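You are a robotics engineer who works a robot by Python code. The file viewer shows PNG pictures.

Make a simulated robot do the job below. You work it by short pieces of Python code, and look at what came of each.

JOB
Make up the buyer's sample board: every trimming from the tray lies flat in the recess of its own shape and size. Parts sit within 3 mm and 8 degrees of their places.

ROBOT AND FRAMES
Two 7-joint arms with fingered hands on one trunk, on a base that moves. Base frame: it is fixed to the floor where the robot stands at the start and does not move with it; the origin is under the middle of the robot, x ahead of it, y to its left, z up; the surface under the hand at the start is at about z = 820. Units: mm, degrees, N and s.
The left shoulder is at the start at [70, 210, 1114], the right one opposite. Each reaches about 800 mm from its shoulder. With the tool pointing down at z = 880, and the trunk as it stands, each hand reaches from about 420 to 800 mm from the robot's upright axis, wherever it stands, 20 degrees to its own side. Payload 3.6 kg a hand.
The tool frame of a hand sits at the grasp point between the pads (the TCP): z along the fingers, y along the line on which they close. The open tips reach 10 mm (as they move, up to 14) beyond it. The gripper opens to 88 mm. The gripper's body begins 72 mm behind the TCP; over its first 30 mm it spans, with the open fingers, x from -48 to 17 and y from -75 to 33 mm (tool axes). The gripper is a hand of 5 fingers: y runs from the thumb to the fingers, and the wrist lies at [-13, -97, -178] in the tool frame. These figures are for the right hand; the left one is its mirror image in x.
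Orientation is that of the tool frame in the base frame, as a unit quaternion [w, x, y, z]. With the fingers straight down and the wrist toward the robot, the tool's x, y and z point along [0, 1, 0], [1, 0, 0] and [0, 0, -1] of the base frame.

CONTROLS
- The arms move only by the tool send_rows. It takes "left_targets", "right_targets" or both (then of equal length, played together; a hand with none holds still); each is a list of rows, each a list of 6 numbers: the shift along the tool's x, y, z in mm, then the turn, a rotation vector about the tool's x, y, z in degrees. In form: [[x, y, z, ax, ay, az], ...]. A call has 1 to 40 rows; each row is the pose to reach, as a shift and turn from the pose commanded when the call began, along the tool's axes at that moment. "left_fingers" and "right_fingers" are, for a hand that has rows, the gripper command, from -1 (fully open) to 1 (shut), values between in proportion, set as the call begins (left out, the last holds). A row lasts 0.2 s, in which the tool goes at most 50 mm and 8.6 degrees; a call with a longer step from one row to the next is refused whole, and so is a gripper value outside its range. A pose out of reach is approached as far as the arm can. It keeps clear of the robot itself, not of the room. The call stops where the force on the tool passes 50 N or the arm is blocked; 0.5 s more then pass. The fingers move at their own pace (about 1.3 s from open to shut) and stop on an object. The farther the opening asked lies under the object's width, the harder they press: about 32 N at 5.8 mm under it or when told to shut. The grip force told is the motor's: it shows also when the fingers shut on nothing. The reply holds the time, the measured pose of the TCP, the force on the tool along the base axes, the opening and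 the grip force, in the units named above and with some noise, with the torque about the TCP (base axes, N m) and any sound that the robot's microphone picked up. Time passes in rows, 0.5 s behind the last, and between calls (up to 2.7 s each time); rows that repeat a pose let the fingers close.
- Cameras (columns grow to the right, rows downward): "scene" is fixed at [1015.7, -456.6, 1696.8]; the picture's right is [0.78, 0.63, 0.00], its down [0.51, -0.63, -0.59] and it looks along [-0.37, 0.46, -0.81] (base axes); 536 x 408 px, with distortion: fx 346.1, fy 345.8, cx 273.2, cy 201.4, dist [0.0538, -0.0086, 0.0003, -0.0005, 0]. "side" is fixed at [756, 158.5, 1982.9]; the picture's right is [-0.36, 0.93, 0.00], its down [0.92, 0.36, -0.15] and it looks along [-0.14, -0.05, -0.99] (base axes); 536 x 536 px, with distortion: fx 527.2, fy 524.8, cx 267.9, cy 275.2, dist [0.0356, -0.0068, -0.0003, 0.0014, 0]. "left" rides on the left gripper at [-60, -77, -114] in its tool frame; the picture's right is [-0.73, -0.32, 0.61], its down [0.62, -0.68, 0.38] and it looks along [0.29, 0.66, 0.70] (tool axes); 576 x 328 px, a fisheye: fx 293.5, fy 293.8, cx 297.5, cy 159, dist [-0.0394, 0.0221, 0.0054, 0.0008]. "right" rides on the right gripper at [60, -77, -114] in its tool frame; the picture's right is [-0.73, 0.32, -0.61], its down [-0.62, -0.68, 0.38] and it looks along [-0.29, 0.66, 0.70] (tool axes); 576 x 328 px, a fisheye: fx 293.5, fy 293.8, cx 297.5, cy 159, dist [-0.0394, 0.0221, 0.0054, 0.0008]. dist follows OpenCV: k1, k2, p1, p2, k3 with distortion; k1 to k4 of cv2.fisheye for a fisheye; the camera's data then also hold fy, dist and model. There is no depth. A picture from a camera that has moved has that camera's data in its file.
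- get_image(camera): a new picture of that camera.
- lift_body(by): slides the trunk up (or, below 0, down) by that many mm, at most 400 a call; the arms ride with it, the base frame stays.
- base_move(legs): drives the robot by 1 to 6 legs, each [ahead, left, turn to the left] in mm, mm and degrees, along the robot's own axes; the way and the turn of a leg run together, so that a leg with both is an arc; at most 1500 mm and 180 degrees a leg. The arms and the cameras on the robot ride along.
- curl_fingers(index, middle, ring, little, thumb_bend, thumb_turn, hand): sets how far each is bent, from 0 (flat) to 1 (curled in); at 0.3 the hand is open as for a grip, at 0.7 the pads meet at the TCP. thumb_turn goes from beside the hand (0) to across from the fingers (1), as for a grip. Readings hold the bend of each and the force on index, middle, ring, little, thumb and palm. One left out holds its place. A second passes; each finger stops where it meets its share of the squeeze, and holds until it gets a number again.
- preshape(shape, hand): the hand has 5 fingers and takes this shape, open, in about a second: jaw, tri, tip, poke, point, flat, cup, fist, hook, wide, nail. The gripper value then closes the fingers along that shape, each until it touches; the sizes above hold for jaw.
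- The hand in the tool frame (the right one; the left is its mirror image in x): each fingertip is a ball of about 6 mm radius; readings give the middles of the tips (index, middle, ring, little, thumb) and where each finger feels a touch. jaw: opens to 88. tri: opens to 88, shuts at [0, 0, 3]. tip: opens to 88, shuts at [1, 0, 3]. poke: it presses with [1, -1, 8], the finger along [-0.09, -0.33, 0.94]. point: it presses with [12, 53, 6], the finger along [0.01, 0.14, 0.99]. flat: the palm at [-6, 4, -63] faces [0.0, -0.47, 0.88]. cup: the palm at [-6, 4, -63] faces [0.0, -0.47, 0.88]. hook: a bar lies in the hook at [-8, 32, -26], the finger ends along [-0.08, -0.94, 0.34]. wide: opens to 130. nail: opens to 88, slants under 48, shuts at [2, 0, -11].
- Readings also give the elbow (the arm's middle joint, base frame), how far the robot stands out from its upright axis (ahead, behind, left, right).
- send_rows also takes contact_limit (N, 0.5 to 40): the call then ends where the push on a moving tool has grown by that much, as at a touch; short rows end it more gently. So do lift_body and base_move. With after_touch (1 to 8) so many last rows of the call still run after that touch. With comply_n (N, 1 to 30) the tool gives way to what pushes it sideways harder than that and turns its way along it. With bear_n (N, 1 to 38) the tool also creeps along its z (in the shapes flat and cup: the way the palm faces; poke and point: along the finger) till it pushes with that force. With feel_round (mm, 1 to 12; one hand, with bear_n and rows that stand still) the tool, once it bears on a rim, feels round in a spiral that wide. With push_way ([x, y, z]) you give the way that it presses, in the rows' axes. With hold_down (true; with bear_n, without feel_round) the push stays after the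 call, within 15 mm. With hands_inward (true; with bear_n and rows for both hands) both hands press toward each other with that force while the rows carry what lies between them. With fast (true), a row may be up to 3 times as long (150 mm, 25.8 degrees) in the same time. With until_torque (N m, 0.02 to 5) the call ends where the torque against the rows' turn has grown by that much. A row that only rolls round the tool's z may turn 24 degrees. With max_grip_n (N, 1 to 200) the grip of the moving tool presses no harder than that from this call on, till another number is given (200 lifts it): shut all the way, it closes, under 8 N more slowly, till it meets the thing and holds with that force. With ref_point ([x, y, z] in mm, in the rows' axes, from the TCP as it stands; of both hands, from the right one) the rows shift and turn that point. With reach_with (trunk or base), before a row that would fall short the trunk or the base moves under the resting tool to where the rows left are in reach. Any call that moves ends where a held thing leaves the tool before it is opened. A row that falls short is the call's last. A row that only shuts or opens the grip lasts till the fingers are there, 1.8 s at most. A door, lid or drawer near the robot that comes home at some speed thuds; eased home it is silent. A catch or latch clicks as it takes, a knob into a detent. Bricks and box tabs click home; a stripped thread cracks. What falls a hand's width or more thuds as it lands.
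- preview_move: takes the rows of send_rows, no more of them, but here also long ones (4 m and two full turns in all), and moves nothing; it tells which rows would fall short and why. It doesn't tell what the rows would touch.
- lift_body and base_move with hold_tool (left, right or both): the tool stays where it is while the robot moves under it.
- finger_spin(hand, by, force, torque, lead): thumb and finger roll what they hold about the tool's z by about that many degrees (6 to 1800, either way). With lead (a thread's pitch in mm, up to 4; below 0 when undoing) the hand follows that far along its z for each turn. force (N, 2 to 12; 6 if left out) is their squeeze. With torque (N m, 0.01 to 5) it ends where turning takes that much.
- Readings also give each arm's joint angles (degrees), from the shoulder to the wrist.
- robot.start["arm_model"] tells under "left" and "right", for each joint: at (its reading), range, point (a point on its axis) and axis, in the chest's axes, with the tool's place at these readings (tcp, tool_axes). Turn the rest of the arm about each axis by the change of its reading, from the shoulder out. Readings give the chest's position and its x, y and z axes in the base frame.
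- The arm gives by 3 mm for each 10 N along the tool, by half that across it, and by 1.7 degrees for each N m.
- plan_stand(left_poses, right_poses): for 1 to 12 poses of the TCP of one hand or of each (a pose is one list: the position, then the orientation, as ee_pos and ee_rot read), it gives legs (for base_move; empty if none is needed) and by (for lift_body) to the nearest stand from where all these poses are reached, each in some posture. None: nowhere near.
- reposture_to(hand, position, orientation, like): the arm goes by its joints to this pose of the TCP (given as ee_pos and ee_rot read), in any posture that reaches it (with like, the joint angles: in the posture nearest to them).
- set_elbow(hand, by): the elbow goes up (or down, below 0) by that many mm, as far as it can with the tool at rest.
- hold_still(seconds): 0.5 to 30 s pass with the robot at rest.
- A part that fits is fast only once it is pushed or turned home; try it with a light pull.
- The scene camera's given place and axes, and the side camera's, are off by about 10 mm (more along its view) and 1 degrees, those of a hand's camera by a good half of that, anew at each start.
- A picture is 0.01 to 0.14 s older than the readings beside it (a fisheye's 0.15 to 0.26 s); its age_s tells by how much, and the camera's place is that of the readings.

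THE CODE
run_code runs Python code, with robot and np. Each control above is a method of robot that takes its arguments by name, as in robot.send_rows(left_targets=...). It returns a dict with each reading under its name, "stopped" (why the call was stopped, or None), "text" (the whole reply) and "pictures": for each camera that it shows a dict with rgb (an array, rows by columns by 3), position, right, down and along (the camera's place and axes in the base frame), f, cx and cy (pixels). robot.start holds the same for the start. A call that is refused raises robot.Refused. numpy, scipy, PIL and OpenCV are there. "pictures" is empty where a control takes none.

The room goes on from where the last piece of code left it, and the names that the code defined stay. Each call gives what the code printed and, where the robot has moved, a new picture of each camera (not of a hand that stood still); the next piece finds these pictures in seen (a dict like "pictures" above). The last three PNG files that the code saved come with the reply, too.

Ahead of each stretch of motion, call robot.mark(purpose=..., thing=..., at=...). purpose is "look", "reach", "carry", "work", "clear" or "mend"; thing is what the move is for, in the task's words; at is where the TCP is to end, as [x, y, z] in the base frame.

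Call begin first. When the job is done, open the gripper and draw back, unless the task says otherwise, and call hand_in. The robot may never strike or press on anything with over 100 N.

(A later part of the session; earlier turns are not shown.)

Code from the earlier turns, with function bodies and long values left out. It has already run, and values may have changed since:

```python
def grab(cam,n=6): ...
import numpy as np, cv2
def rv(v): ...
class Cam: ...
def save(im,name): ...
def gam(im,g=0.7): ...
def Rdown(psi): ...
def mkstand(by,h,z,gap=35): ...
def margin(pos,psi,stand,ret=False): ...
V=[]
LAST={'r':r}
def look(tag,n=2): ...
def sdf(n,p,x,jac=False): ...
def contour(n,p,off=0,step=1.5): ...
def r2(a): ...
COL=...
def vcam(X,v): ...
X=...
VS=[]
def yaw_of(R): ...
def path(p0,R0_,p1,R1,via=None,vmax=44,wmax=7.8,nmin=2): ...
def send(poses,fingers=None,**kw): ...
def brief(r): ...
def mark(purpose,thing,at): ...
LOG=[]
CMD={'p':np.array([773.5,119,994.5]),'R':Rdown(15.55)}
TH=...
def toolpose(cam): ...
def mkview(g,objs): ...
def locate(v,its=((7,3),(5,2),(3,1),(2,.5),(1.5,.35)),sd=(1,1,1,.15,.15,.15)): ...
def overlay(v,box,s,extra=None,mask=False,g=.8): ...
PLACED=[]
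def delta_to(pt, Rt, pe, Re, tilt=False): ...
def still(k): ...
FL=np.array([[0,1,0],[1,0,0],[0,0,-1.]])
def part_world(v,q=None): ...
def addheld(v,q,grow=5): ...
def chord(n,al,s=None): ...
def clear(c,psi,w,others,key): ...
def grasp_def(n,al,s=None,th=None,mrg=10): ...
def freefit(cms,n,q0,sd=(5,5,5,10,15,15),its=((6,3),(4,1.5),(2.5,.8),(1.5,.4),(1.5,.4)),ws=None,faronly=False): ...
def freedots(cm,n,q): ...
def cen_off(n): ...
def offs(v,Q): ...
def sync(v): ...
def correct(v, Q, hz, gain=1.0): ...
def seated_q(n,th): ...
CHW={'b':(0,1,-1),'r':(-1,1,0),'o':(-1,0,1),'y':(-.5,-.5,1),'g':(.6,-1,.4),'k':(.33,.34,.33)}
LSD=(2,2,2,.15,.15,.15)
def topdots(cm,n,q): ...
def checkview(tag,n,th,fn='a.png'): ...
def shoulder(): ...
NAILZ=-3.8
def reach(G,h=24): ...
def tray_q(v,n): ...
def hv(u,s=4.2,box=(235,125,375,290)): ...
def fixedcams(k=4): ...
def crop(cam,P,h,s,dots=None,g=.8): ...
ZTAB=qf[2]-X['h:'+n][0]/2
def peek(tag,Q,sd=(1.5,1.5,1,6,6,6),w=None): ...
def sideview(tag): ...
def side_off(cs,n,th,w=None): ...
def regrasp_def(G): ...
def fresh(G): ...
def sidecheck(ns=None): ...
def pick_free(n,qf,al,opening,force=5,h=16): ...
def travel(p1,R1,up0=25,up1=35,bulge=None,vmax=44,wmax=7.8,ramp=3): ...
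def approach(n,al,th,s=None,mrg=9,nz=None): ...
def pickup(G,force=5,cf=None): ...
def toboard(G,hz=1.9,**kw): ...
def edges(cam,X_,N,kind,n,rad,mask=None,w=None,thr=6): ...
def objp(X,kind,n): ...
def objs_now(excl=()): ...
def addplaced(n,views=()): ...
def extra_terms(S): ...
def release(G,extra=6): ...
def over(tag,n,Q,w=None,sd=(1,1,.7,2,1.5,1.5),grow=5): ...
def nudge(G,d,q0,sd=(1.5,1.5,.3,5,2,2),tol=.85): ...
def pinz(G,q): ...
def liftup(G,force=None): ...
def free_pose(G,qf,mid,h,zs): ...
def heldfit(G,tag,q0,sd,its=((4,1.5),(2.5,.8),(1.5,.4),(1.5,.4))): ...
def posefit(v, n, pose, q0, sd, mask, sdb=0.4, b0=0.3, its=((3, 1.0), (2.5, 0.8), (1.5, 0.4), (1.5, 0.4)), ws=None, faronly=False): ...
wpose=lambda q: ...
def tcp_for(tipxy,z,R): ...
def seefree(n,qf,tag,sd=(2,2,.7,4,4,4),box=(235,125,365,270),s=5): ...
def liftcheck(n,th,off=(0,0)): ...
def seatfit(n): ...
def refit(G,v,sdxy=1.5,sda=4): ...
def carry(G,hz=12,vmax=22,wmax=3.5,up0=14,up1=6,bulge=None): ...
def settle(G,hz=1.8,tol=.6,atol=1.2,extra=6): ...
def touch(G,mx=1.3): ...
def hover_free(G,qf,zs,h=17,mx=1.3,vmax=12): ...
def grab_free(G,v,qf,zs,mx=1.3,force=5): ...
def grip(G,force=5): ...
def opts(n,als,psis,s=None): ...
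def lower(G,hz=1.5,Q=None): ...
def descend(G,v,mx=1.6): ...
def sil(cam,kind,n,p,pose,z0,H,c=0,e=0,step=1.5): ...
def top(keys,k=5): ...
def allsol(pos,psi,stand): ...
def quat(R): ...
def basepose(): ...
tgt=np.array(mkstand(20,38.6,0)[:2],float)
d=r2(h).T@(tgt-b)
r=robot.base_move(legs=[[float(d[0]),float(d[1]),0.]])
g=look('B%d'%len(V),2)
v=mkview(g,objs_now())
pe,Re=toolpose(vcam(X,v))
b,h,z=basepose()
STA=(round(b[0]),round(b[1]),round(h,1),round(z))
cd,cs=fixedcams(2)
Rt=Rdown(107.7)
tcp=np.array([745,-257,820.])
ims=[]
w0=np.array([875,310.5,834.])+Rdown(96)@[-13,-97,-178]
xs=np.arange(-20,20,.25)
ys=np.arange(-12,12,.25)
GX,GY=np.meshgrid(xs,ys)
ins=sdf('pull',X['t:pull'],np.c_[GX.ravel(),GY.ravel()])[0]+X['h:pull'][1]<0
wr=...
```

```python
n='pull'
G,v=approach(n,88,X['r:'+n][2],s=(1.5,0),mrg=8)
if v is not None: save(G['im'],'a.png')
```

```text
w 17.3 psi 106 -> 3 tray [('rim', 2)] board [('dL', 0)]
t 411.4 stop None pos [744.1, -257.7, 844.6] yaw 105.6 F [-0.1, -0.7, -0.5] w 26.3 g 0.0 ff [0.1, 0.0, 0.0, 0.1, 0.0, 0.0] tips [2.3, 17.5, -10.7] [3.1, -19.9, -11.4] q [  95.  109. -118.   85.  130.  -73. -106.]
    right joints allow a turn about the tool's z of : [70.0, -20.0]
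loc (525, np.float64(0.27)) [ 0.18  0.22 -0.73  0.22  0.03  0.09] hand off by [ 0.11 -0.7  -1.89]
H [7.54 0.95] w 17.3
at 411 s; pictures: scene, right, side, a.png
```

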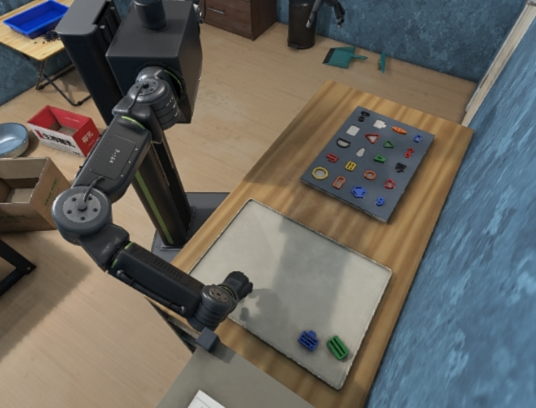

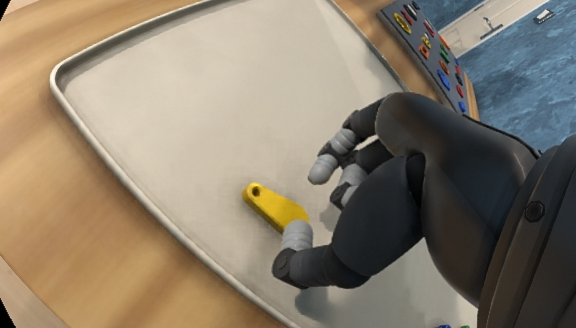

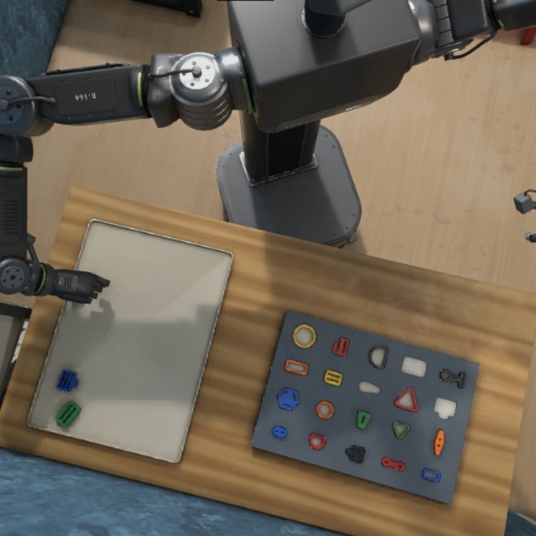

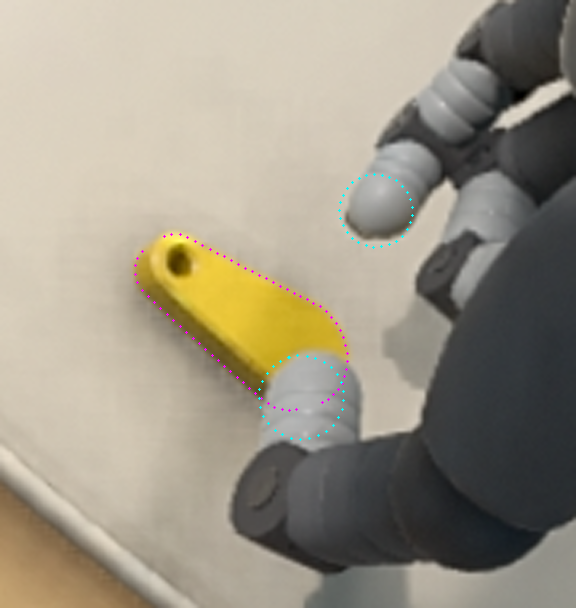

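```python
G['nz']=NAILZ+.6; v=touch(G,2.0)
```

```text
t 413.8 stop None pos [744.8, -255.3, 819.6] yaw 105.6 F [0.8, 0.0, 0.8] w 26.3 g 0.1 ff [0.0, 0.0, 0.0, 0.0, 0.0, 0.0] tips [2.3, 17.5, -10.7] [3.1, -19.9, -11.4] q [  93.  106. -122.   82.  134.  -68. -110.]
    left_mean force : [0.05, 0.13, -0.27]
    right_mean force : [-0.02, -0.07, -0.07]
    right joints allow a turn about the tool's z of : [70.0, -30.0]
loc (451, np.float64(0.39)) hand off by (ahead,left,z) [ 0.52  0.99 -5.29] yaw -0.2
at 414 s; pictures: scene, right, side, a.png
```

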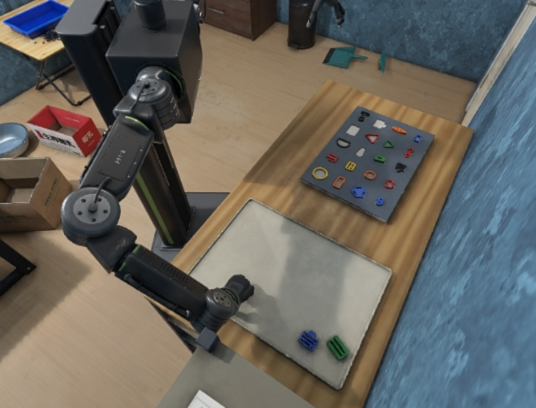

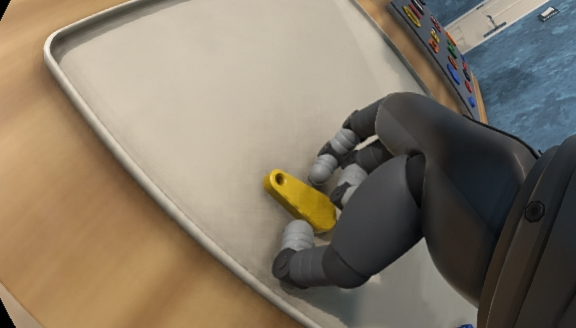

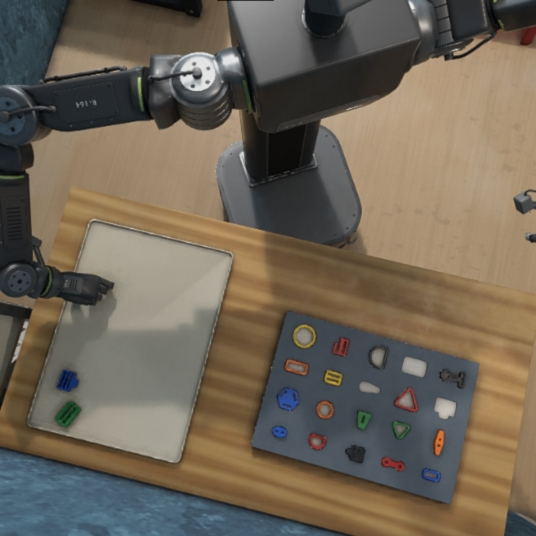

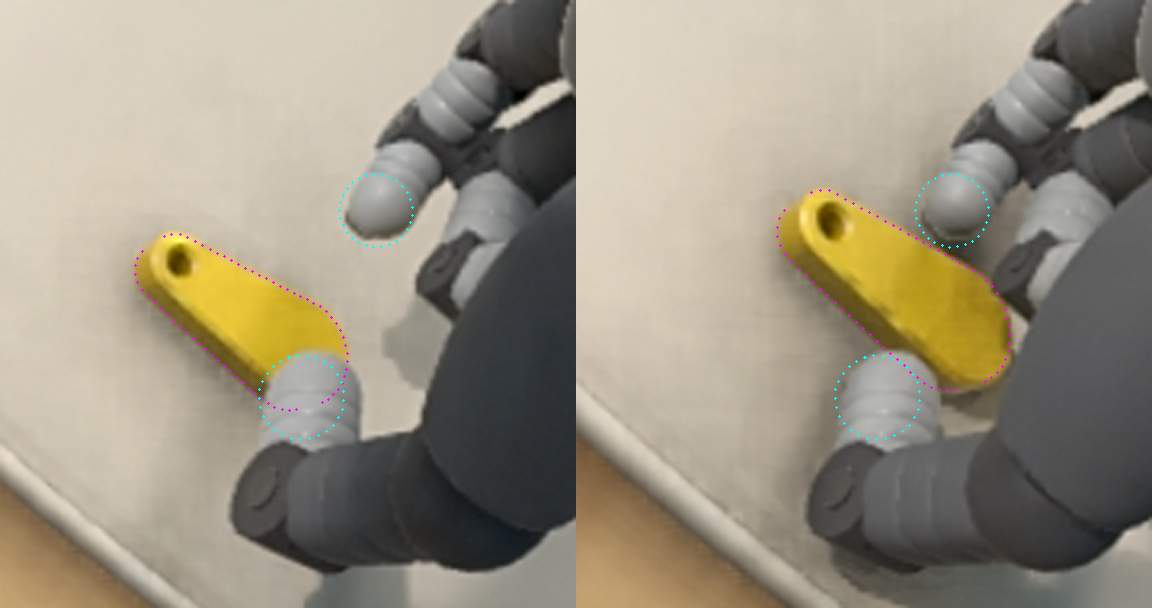

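```python
r=send(still(3),bear_n=3); brief(r)
g=look(n+'_t%d'%len(V),2); v=mkview(g,[o for o in objs_now() if o[0]=='p']); l=locate(v,sd=LSD); pe,Re=sync(v); print(l,pe,X['zt']); G['vt']=v
if r['right_contact_force'][2]>1.2 or max(r['right_finger forces'])>.7:
    ok=pickup(G,5); print(ok)
```

```text
t 414.8 stop None pos [744.4, -253.4, 819.2] yaw 105.6 F [0.1, 0.0, 3.5] w 26.3 g 0.1 ff [3.3, 0.0, 0.0, 0.1, 0.3, 0.0] tips [2.3, 17.5, -10.7] [3.1, -19.9, -11.4] q [  93.  106. -122.   82.  134.  -68. -110.]
    left_mean force : [-0.13, 0.33, 0.06]
    right_mean force : [0.02, 0.0, 1.47]
    right_touch : [[5.3, 15.2, -5.5], None, None, None, [1.8, -20.3, -5.5]]
    right joints allow a turn about the tool's z of : [70.0, -30.0]
(36, np.float64(0.19)) [ 744.27 -254.85  818.52] [824.91]
t 416.0 stop None pos [744.9, -253.5, 818.9] yaw 105.6 F [0.4, 0.6, 2.7] w 15.7 g 4.8 ff [6.5, 0.0, 0.1, 0.0, 3.7, 0.0] tips [2.3, 11.8, -10.6] [1.6, -14.7, -11.7] q [  93.  106. -122.   82.  134.  -68. -110.]
    left_mean force : [0.13, -0.24, 0.32]
    right_mean force : [0.15, 0.9, 3.43]
    right_touch : [[2.2, 9.2, -6.7], None, None, None, [1.1, -10.6, -10.2]]
    right joints allow a turn about the tool's z of : [70.0, -30.0]
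part width 17.3
before [ -1.46   3.33   9.14 -87.86   0.     0.  ] 
held   [ -0.41   2.39   9.24 -86.1    0.85  -0.8 ] (43, np.float64(0.17)) H [7.53 0.94]
t 417.1 stop None pos [744.8, -254.4, 839.7] yaw 105.6 F [0.5, -0.4, -0.9] w 14.3 g 2.5 ff [2.2, 0.1, 0.0, 0.0, 2.2, 0.0] tips [1.6, 12.2, -9.4] [1.6, -14.7, -11.7] q [  92.  108. -117.   84.  132.  -71. -107.]
    right_touch : [[1.7, 8.3, -9.6], None, None, None, [1.2, -10.2, -12.1]]
    right joints allow a turn about the tool's z of : [70.0, -20.0]
lifted [ -0.58   2.41   9.26 -87.43  -0.51  -0.01] (43, np.float64(0.13))
True
at 417 s; pictures: scene, right, side, a.png
```

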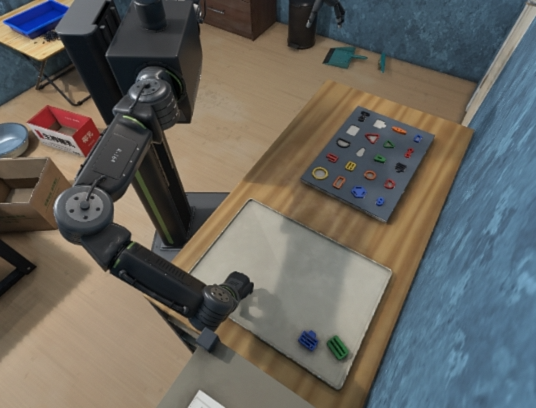

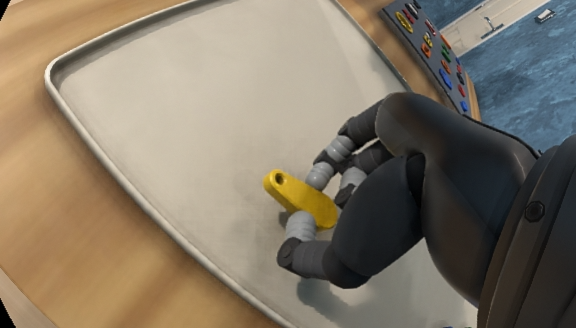

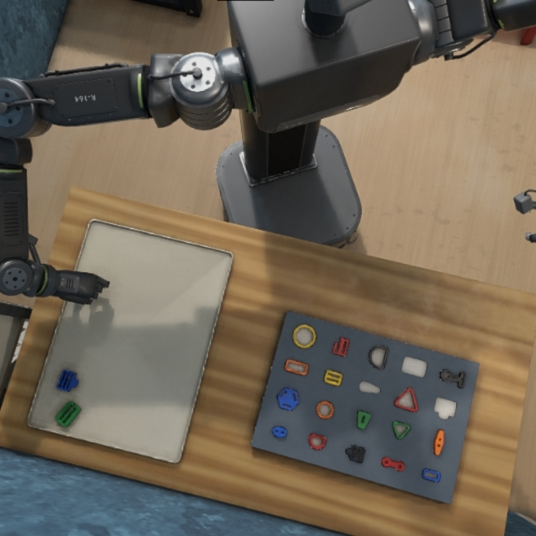

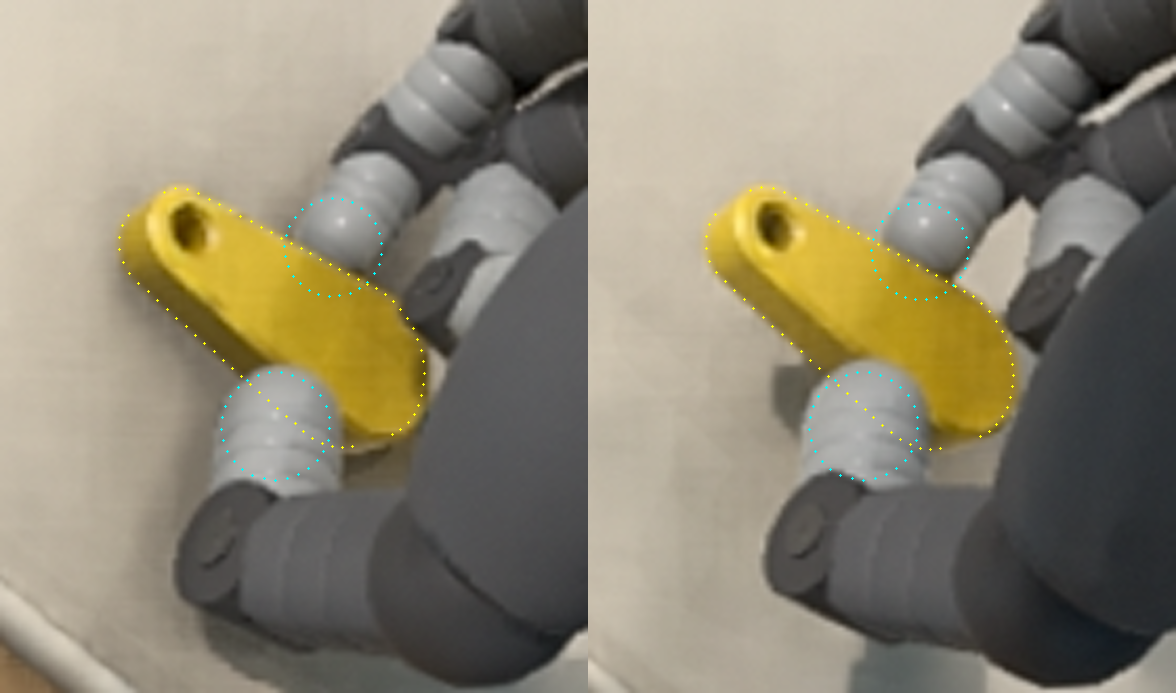

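```python
G['Q'][2]=9.45
v=carry(G,vmax=22,wmax=3.5,up0=10,up1=7)
if v is not None: save(np.hstack([hv(G['vl']),hv(v)]),'a.png')
```

```text
t 422.2 stop stopped in row 24 (right hand): the held thing left the tool; the commanded pose is now the measured one pos [740.1, 141.6, 849.6] yaw 39.8 F [-0.7, -0.5, 0.5] w 4.6 g 0.0 ff [0.1, 0.0, 0.1, 0.1, 0.0, 0.1] tips [3.1, 7.1, -10.5] [0.9, -10.2, -11.6] q [  79.   63. -102.  118.   38.  -56.   72.]
    right joints allow a turn about the tool's z of : [120.0, -40.0]
    stopped in row 24 (right hand) : the held thing left the tool; the commanded pose is now the measured one
rows 36 took 4.6
at 422 s; pictures: scene, right, side
```

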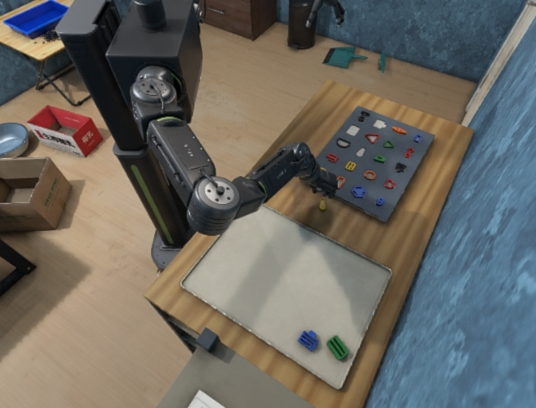

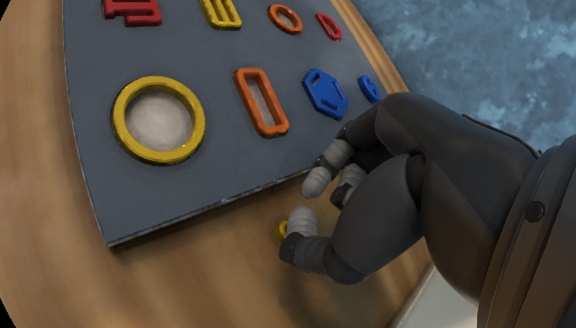

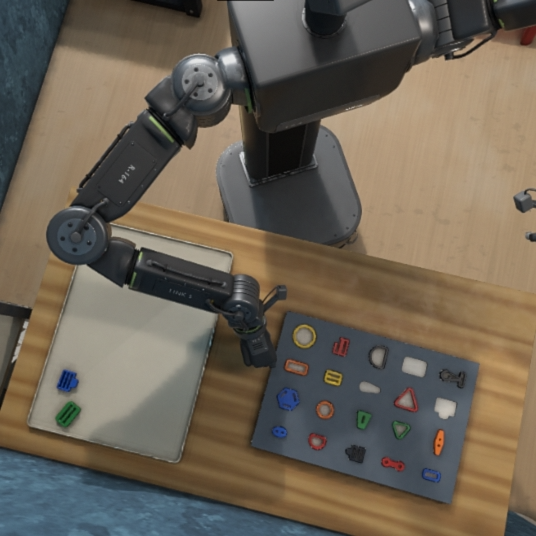

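```python
g=look('pull_d%d'%len(V),3); v=mkview(g,objs_now()); print(locate(v,sd=LSD)); ch=vcam(X,v); pe,Re=sync(v); CMD['R']=Re.copy(); print(pe,yaw_of(Re))
sc=grab('scene',12); cs=Cam(sc,X['v:scene0']); H=X['h:pull'][0]
a=cv2.resize(gam(sc['rgb'],.7)[181:231,298:348].astype(np.uint8),None,fx=12,fy=12,interpolation=cv2.INTER_CUBIC)
b=cv2.resize(gam(v['rgb'],.7)[190:290,260:360],None,fx=6,fy=6,interpolation=cv2.INTER_CUBIC)
save(np.hstack([a,b]),'a.png')
print(cs.hit(np.array([[323.,206.]]),ZTAB+H/2),ch.hit(np.array([[283.,229.]]),ZTAB+H))
```

```text
(266, np.float64(0.4))
[739.55 145.47 849.52] 39.90657009779056
[[759.15 120.04 823.67]] [[742.7  138.12 827.43]]
at 422 s; pictures: a.png
```

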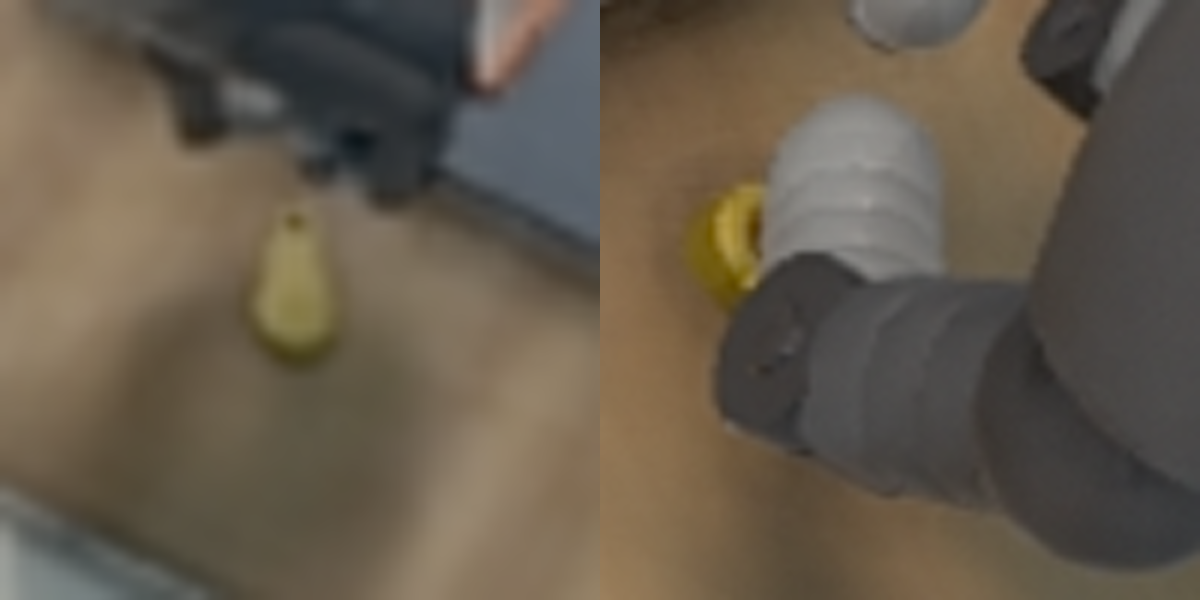

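```python
A=cs.hit(np.array([[298+293/12-.5,181+218/12-.5],[298+294/12-.5,181+310/12-.5]]),ZTAB+H); d=A[1]-A[0]; a0=np.degrees(np.arctan2(d[1],d[0])); P=A[0]+d/np.linalg.norm(d)*18.5; print(A,a0,P)
qq=freefit([(cs,None),(ch,v['mask'])],n,[P[0],P[1],ZTAB+H/2,a0,0,0],sd=(3,3,.2,6,.1,.1),ws=CHW['y'],its=((3,1),(2.5,.8),(1.5,.4),(1.5,.4))); print(qq); qf=qq[0]
print([(sx,round(chord('pull',90,(sx,0))[1],1)) for sx in np.arange(5,13)],cen_off('pull'))
G=grasp_def(n,90,s=(8.,0),th=X['r:'+n][2],mrg=8); G['s']=(8.,0)
v,qf=hover_free(G,qf,ZTAB,mx=1.9)
```

```text
[[742.23 138.29 827.43]
 [758.62 114.69 827.43]] -55.232169451039695 [752.78 123.09 827.43]
(array([751.65, 124.99, 823.67, -52.68,  -0.  ,  -0.  ]), array([0.71, 0.85, 0.2 , 2.38, 0.1 , 0.1 ]), 37, np.float64(0.51))
[(np.int64(5), np.float64(18.4)), (np.int64(6), np.float64(18.8)), (np.int64(7), np.float64(19.2)), (np.int64(8), np.float64(19.4)), (np.int64(9), np.float64(19.6)), (np.int64(10), np.float64(19.4)), (np.int64(11), np.float64(19.2)), (np.int64(12), np.float64(18.6))] [0.16 0.  ]
7 every row is in reach
t 423.8 stop None pos [758.7, 114.3, 833.1] yaw 37.7 F [0.9, 0.3, 0.3] w 26.9 g 0.1 ff [0.0, 0.1, 0.1, 0.0, 0.0, 0.0] tips [1.8, 20.7, -10.6] [1.6, -19.9, -10.3] q [  76.   67. -102.  116.   36.  -53.   72.]
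    right joints allow a turn about the tool's z of : [120.0, -30.0]
(186, np.float64(0.31))
hand off [-0.39 -1.17  1.16]
(array([756.47, 122.55, 823.7 , -57.18,   0.  ,   0.  ]), np.float64(0.61), 81, np.float64(0.28))
at 424 s; pictures: scene, right, side, a.png
```

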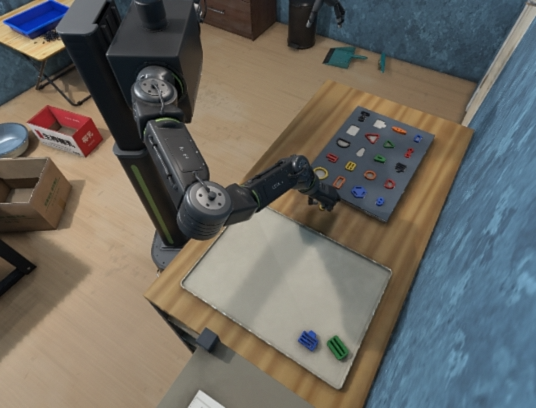

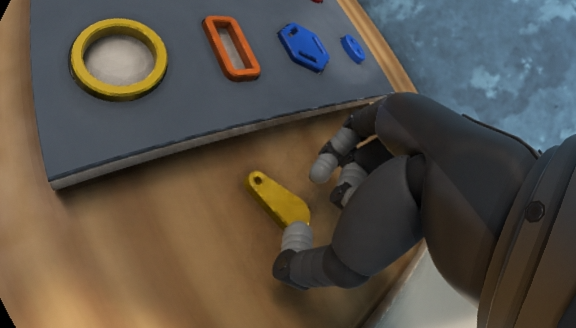

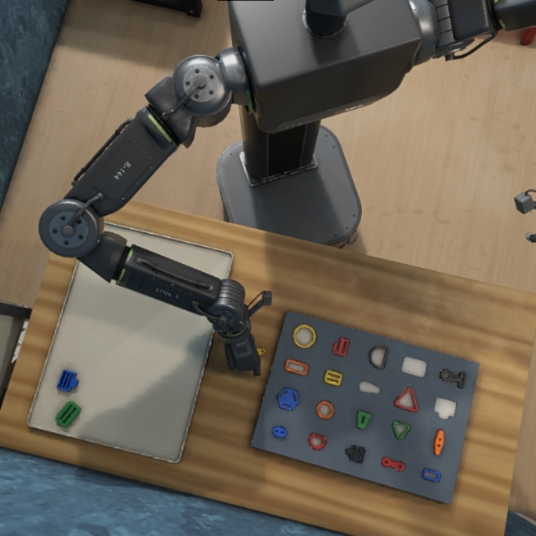

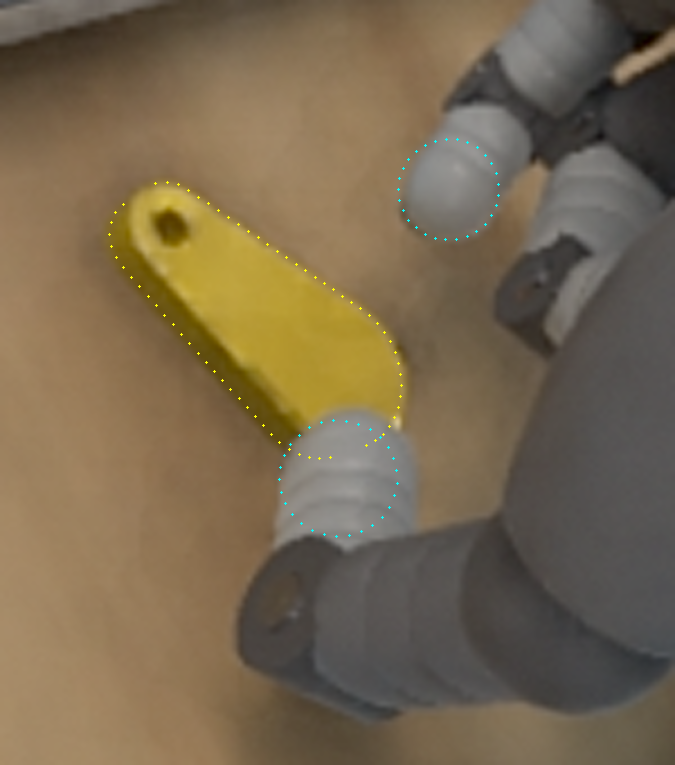

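```python
def grab_free(G,v,qf,zs,mx=1.3,force=5,nb=5):
    n=G['n']; pe,Re=sync(v); pt,Rt=free_pose(G,qf,[mx,0,NAILZ-.8],.2,zs); p1,R1=delta_to(pt,Rt,pe,Re); mark('mend',TH[n],pt)
    r=send(path(CMD['p'],CMD['R'],p1,R1,via=[[*p1[:2],p1[2]+9]],vmax=10)); r=send(still(nb),bear_n=3); brief(r)
    g=look(n+'_t%d'%len(V),2); u=mkview(g,objs_now()); locate(u,sd=LSD); pe,Re=sync(u)
    a=posefit(u,n,wpose,qf,(2,2,.2,3,.1,.1),u['mask'],b0=.4); qf=a[0]; pt,Rt=free_pose(G,qf,[mx,0,0],0,zs); print('part',a[:4],'hand off',FL@Re.T@(pe-pt))
    save(overlay(u,(220,130,370,300),4.5,extra=[(freedots(vcam(X,u),n,qf),(255,255,0))],g=.65),'a.png'); return u,qf
u,qf=grab_free(G,v,qf,ZTAB,mx=1.9)
```

```text
t 426.4 stop None pos [762.7, 114.5, 816.0] yaw 32.9 F [0.7, 0.2, 3.1] w 27.0 g 0.2 ff [3.1, 0.1, 0.0, 0.0, 0.0, 0.0] tips [0.6, 19.6, -10.7] [1.6, -19.9, -10.3] q [  73.   65. -101.  114.   32.  -55.   78.]
    left_mean force : [-0.11, -0.04, -0.17]
    right_mean force : [0.04, 0.42, 2.77]
    right_touch : [[3.6, 17.3, -4.3], None, None, None, None]
    right joints allow a turn about the tool's z of : [120.0, -40.0]
part (array([756.77, 122.32, 823.69, -56.81,   0.01,  -0.  ]), np.float64(0.85), 82, np.float64(0.33)) hand off [ 0.54 -0.04 -4.3 ]
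at 426 s; pictures: scene, right, side, a.png
```

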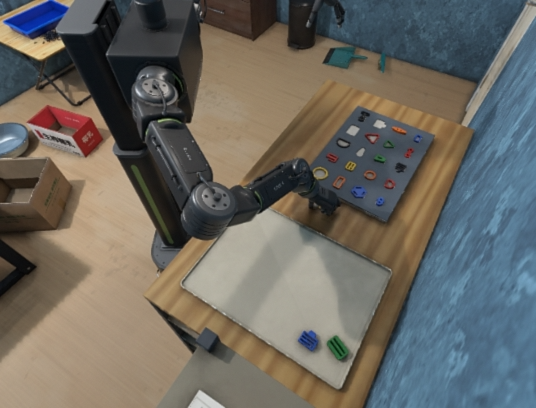

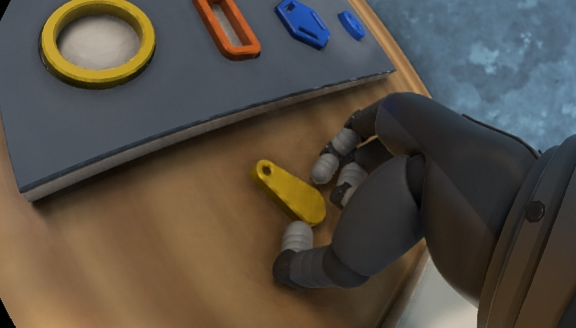

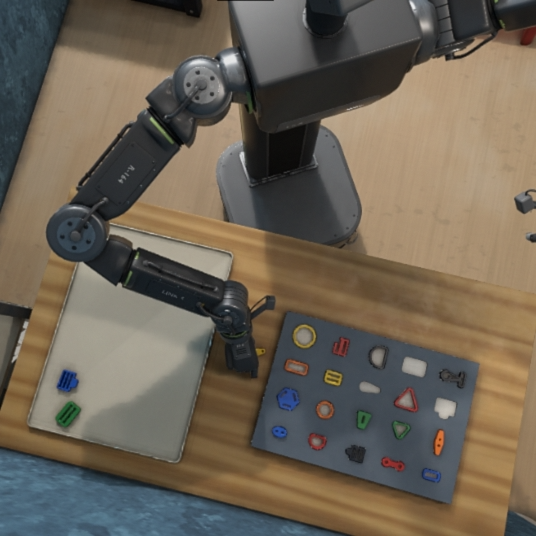

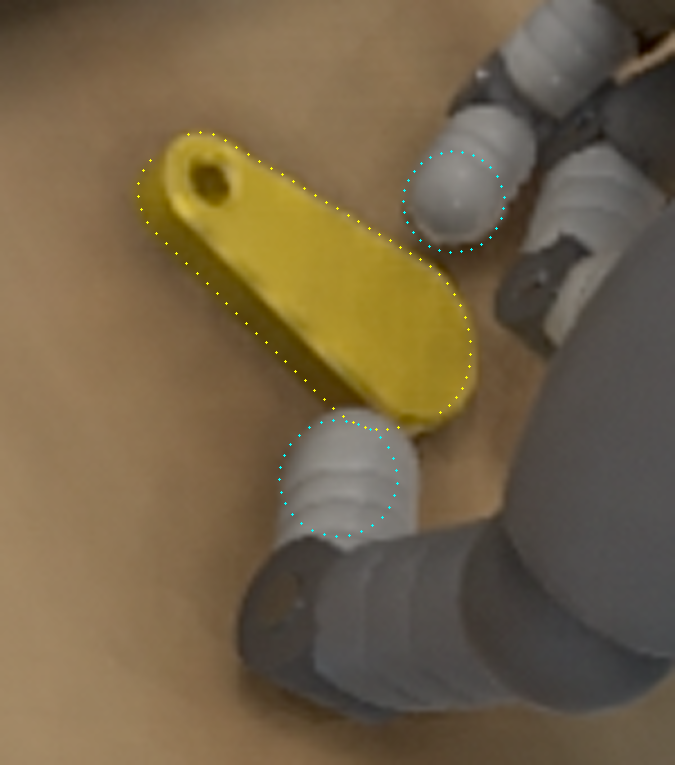

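```python
tip=np.array([1.,18,-4.5]); R1=CMD['R']@rv([-2.2,0,0]); p1=CMD['p']+CMD['R']@tip-R1@tip+[0,0,.3]
mark('mend',TH[n],p1); r=send([(p1,R1)]*4,bear_n=3.5); brief(r)
ff=r['right_finger forces']
if ff[4]>.4:
    r=send(still(3),1.0,bear_n=3.5,max_grip_n=5); brief(r)
    g=look(n+'_c%d'%len(V),2); v=mkview(g,objs_now()); v['held']=n
    q0=np.array([-.5,9.7,9.3,-90,0,0]); addheld(v,q0,8); l=locate(v,sd=LSD); pe,Re=sync(v)
    q0[:3]=FL@Re.T@(qf[:3]-pe); q0[5]=2.2; print('q0',q0)
    a=posefit(v,n,lambda q:part_world(v,q),q0,(2,2,.3,5,1,2),v['hmask'],b0=.6,its=((4,1.5),(3,1),(2.5,.8),(1.5,.4),(1.5,.4))); v['q']=a[0]; print('held',l,a[:4],'tcp',pe); G['vc']=v
    v2=liftup(G); save(np.hstack([hv(v),hv(v2)]),'a.png')
```

```text
t 427.8 stop None pos [762.6, 114.6, 815.9] yaw 33.0 F [-0.2, 0.3, 2.6] w 27.1 g 0.1 ff [2.2, 0.1, 0.0, 0.0, 0.9, 0.0] tips [1.5, 19.4, -10.3] [1.4, -20.7, -11.9] q [  72.   65. -101.  115.   28.  -55.   81.]
    left_mean force : [-0.07, 0.18, -0.16]
    right_mean force : [0.16, 0.49, 3.81]
    right_touch : [[4.1, 16.9, -4.3], None, None, None, [1.2, -20.7, -5.0]]
    right joints allow a turn about the tool's z of : [30.0, -40.0]
t 429.0 stop None pos [762.6, 113.4, 815.4] yaw 33.0 F [-1.3, -0.6, 2.1] w 16.6 g 4.5 ff [3.9, 0.0, 0.0, 0.0, 5.2, 0.0] tips [2.1, 13.2, -10.4] [2.6, -16.0, -11.8] q [  72.   65. -101.  115.   28.  -55.   81.]
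    left_mean force : [-0.22, 0.18, -0.1]
    right_mean force : [-0.36, -0.54, 3.38]
    right_touch : [[1.7, 9.5, -9.8], None, None, None, [1.3, -12.8, -8.6]]
    right joints allow a turn about the tool's z of : [30.0, -40.0]
q0 [  0.07   9.7    8.74 -90.     0.     2.2 ]
held (127, np.float64(0.32)) (array([  0.09,   9.82,   8.71, -89.28,  -0.01,   0.75]), np.float64(0.63), 68, np.float64(0.25)) tcp [762.27 114.37 814.91]
t 430.9 stop None pos [762.0, 113.3, 837.2] yaw 33.0 F [-0.3, 0.7, 0.4] w 15.4 g 3.3 ff [3.3, 0.1, 0.0, 0.0, 3.2, 0.0] tips [2.7, 13.0, -10.0] [2.6, -16.0, -11.8] q [  74.   67. -100.  117.   32.  -56.   78.]
    right_touch : [[2.9, 8.3, -10.5], None, None, None, [1.0, -11.1, -11.4]]
    right joints allow a turn about the tool's z of : [30.0, -40.0]
lifted [ -0.4    9.99   8.84 -89.01  -2.19  -2.19] (73, np.float64(0.34))
at 431 s; pictures: scene, right, side, a.png
```

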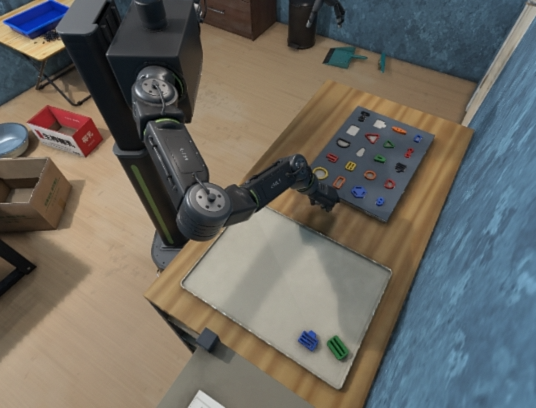

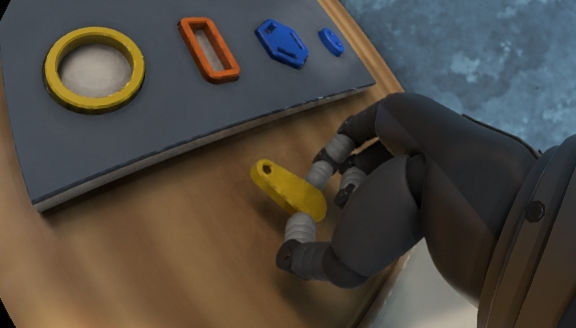

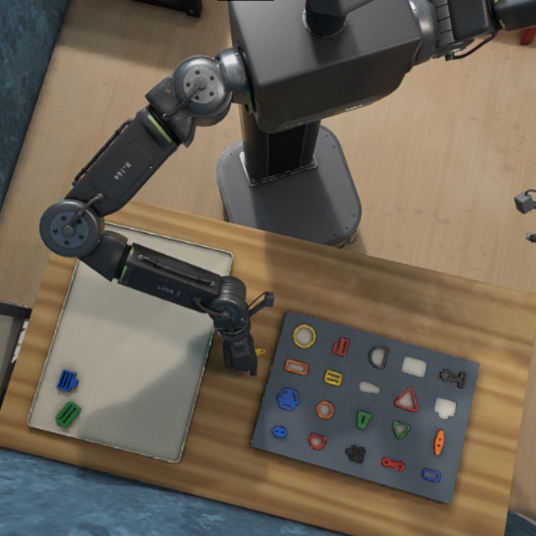

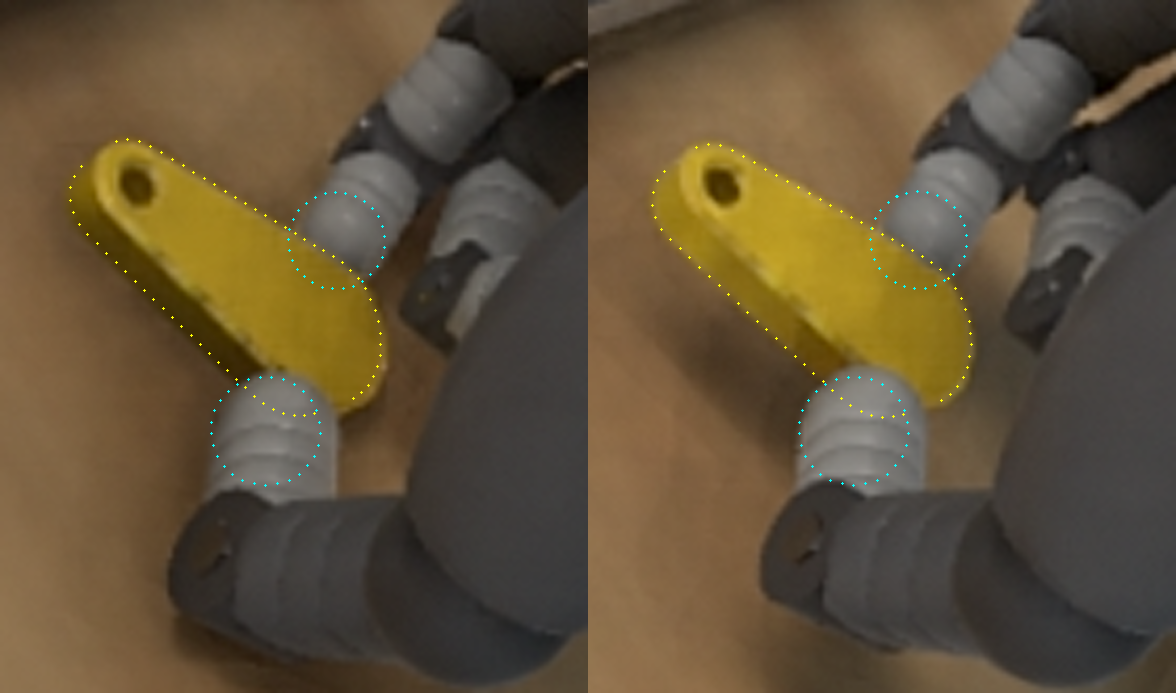

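```python
u=G['vl']; a=posefit(u,n,lambda q:part_world(u,q),G['vc']['q'],(1.5,1.5,.15,3,2,2),u['hmask'],b0=.6); print(a[:4]); u['q']=a[0]; G['Q']=a[0].copy()
v=carry(G,vmax=17,wmax=2.5,up0=13,up1=4)
if v is not None: save(np.hstack([hv(G['vl']),hv(v)]),'a.png')
```

```text
(array([ -0.34,   9.76,   8.7 , -88.68,  -1.26,   0.15]), np.float64(0.26), 71, np.float64(0.23))
t 435.9 stop None pos [736.7, 361.8, 846.1] yaw 4.5 F [0.2, 0.5, -0.5] w 15.4 g 2.9 ff [3.0, 0.1, 0.1, 0.0, 3.0, 0.0] tips [2.7, 13.0, -10.0] [2.6, -16.0, -11.8] q [  88.    9. -113.   69.   57.  -74.  106.]
    right_touch : [[2.2, 8.5, -9.7], None, None, None, [0.6, -11.1, -11.4]]
    right joints allow a turn about the tool's z of : [40.0, -70.0]
rows 21 took 4.5
loc (441, np.float64(0.26)) inhand [ -0.39   9.97   8.83 -90.75  -4.05  -2.02] (70, np.float64(1.23)) offset (x,y,height,turn) [-1.73 -0.52 12.06 -1.66]
  refit (array([ -0.2 ,   9.45,   8.76, -89.08,  -1.45,   0.38]), np.float64(0.77), 69, np.float64(0.19)) offset [-1.49 -0.99 11.98  0.11]
at 436 s; pictures: scene, right, side, a.png
```

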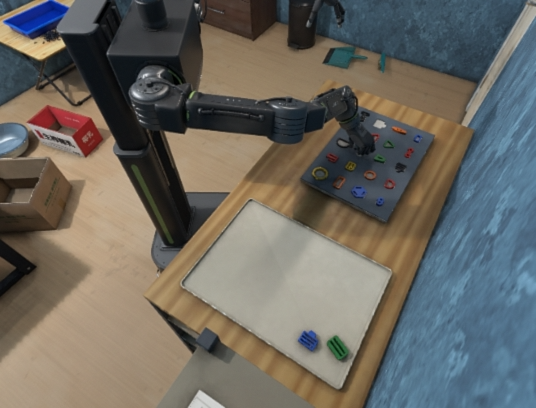

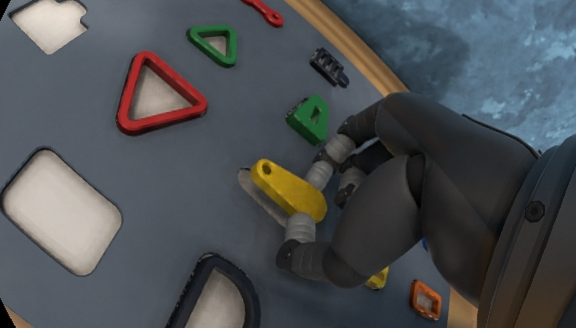

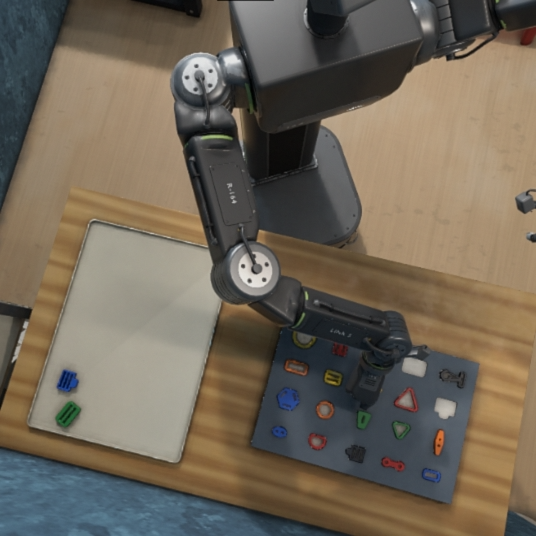

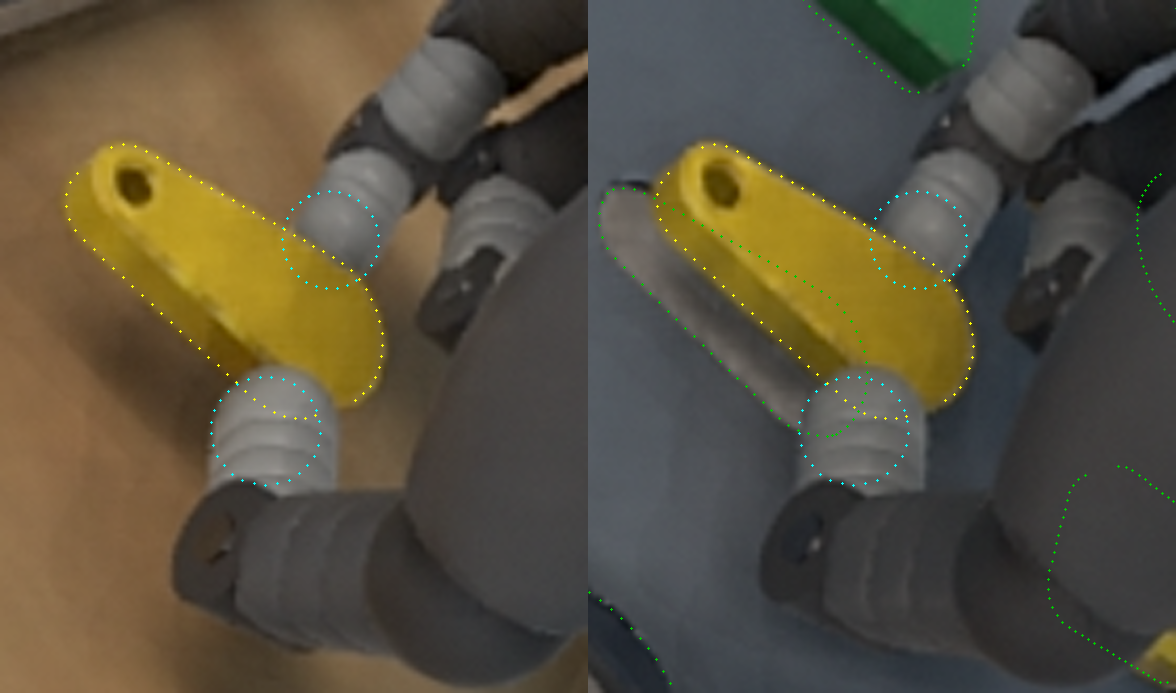

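```python
Qk=G['vp']['q'].copy()
def refit(G,v,sdxy=1.5,sda=4):
    n=G['n']; q0=np.array(G.get('Qk',v['q']),float); q0[2]=G['Q'][2]; q0[4:]=G['Q'][4:]*.7
    a=posefit(v,n,lambda q:part_world(v,q),q0,(sdxy,sdxy,.15,sda,.9,.9),v['hmask'],sdb=.3,b0={'k':0.,'y':.6,'o':.6}.get(COL[n],.3),its=((2.5,.8),(1.5,.4),(1.5,.4))); v['q']=a[0]
    print('  refit',a[:4],'offset',offs(v,a[0])); return v
G['Qk']=Qk
v=lower(G,1.9); v=settle(G,hz=1.6)
```

```text
t 436.7 stop None pos [738.3, 362.4, 834.7] yaw 4.5 F [-0.2, 0.2, 0.1] w 15.4 g 3.1 ff [3.1, 0.0, 0.0, 0.1, 3.2, 0.0] tips [2.7, 13.0, -10.0] [2.6, -16.0, -11.8] q [  86.    9. -113.   67.   56.  -73.  106.]
    left_mean force : [-0.21, 0.02, -0.09]
    right_mean force : [0.21, 0.14, -0.1]
    right_touch : [[2.2, 9.1, -10.4], None, None, None, [0.4, -11.2, -11.9]]
    right joints allow a turn about the tool's z of : [40.0, -60.0]
loc (405, np.float64(0.23)) inhand [ -0.21   9.92   8.81 -89.09  -2.17  -0.32] (69, np.float64(1.14)) offset (x,y,height,turn) [ 0.43 -0.27  2.97  0.05]
  refit (array([ -0.08,   9.33,   8.75, -88.8 ,  -1.62,   0.67]), np.float64(0.77), 70, np.float64(0.17)) offset [ 0.6  -0.85  2.9   0.37]
t 437.4 stop None pos [736.5, 364.8, 833.6] yaw 4.1 F [0.7, -0.2, 0.6] w 15.4 g 2.6 ff [3.7, 0.0, 0.0, 0.0, 3.2, 0.0] tips [2.7, 13.0, -10.0] [2.6, -16.0, -11.8] q [  86.    8. -113.   66.   57.  -73.  106.]
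    left_mean force : [0.08, 0.05, -0.07]
    right_mean force : [0.01, 0.45, 0.05]
    right_touch : [[2.5, 9.4, -9.7], None, None, None, [1.1, -11.3, -11.2]]
    right joints allow a turn about the tool's z of : [40.0, -70.0]
loc (390, np.float64(0.24)) inhand [ -0.27   9.95   8.8  -88.78  -2.33   0.  ] (69, np.float64(1.45)) offset (x,y,height,turn) [-0.28  0.52  2.04 -0.12]
  refit (array([ -0.1 ,   9.42,   8.75, -88.81,  -1.8 ,   0.61]), np.float64(0.81), 65, np.float64(0.15)) offset [-0.07  0.02  1.99 -0.14]
t 439.5 stop None pos [735.9, 363.3, 859.2] yaw 4.1 F [0.8, -0.1, 0.1] w 25.8 g 0.1 ff [0.0, 0.0, 0.0, 0.0, 0.0, 0.0] tips [1.2, 18.6, -10.0] [2.2, -20.3, -12.2] q [  88.   10. -112.   69.   58.  -75.  105.]
    right joints allow a turn about the tool's z of : [40.0, -70.0]
if seated: offset [0.89 0.13] turn 0.2 (46, np.float64(0.17)) loc (475, np.float64(0.27)) (on the rim it would seem shifted by [ 1.62 -0.88] )
6-dof off [ 0.06  0.32  0.71  0.58  1.1  -0.8 ] (np.float64(0.4), 89, np.float64(0.16)) | top edges only [ 0.32  0.53  0.43 -0.28 -1.21  0.55] (np.float64(0.32), 47, np.float64(0.16))
at 440 s; pictures: scene, right, side, a.png
```

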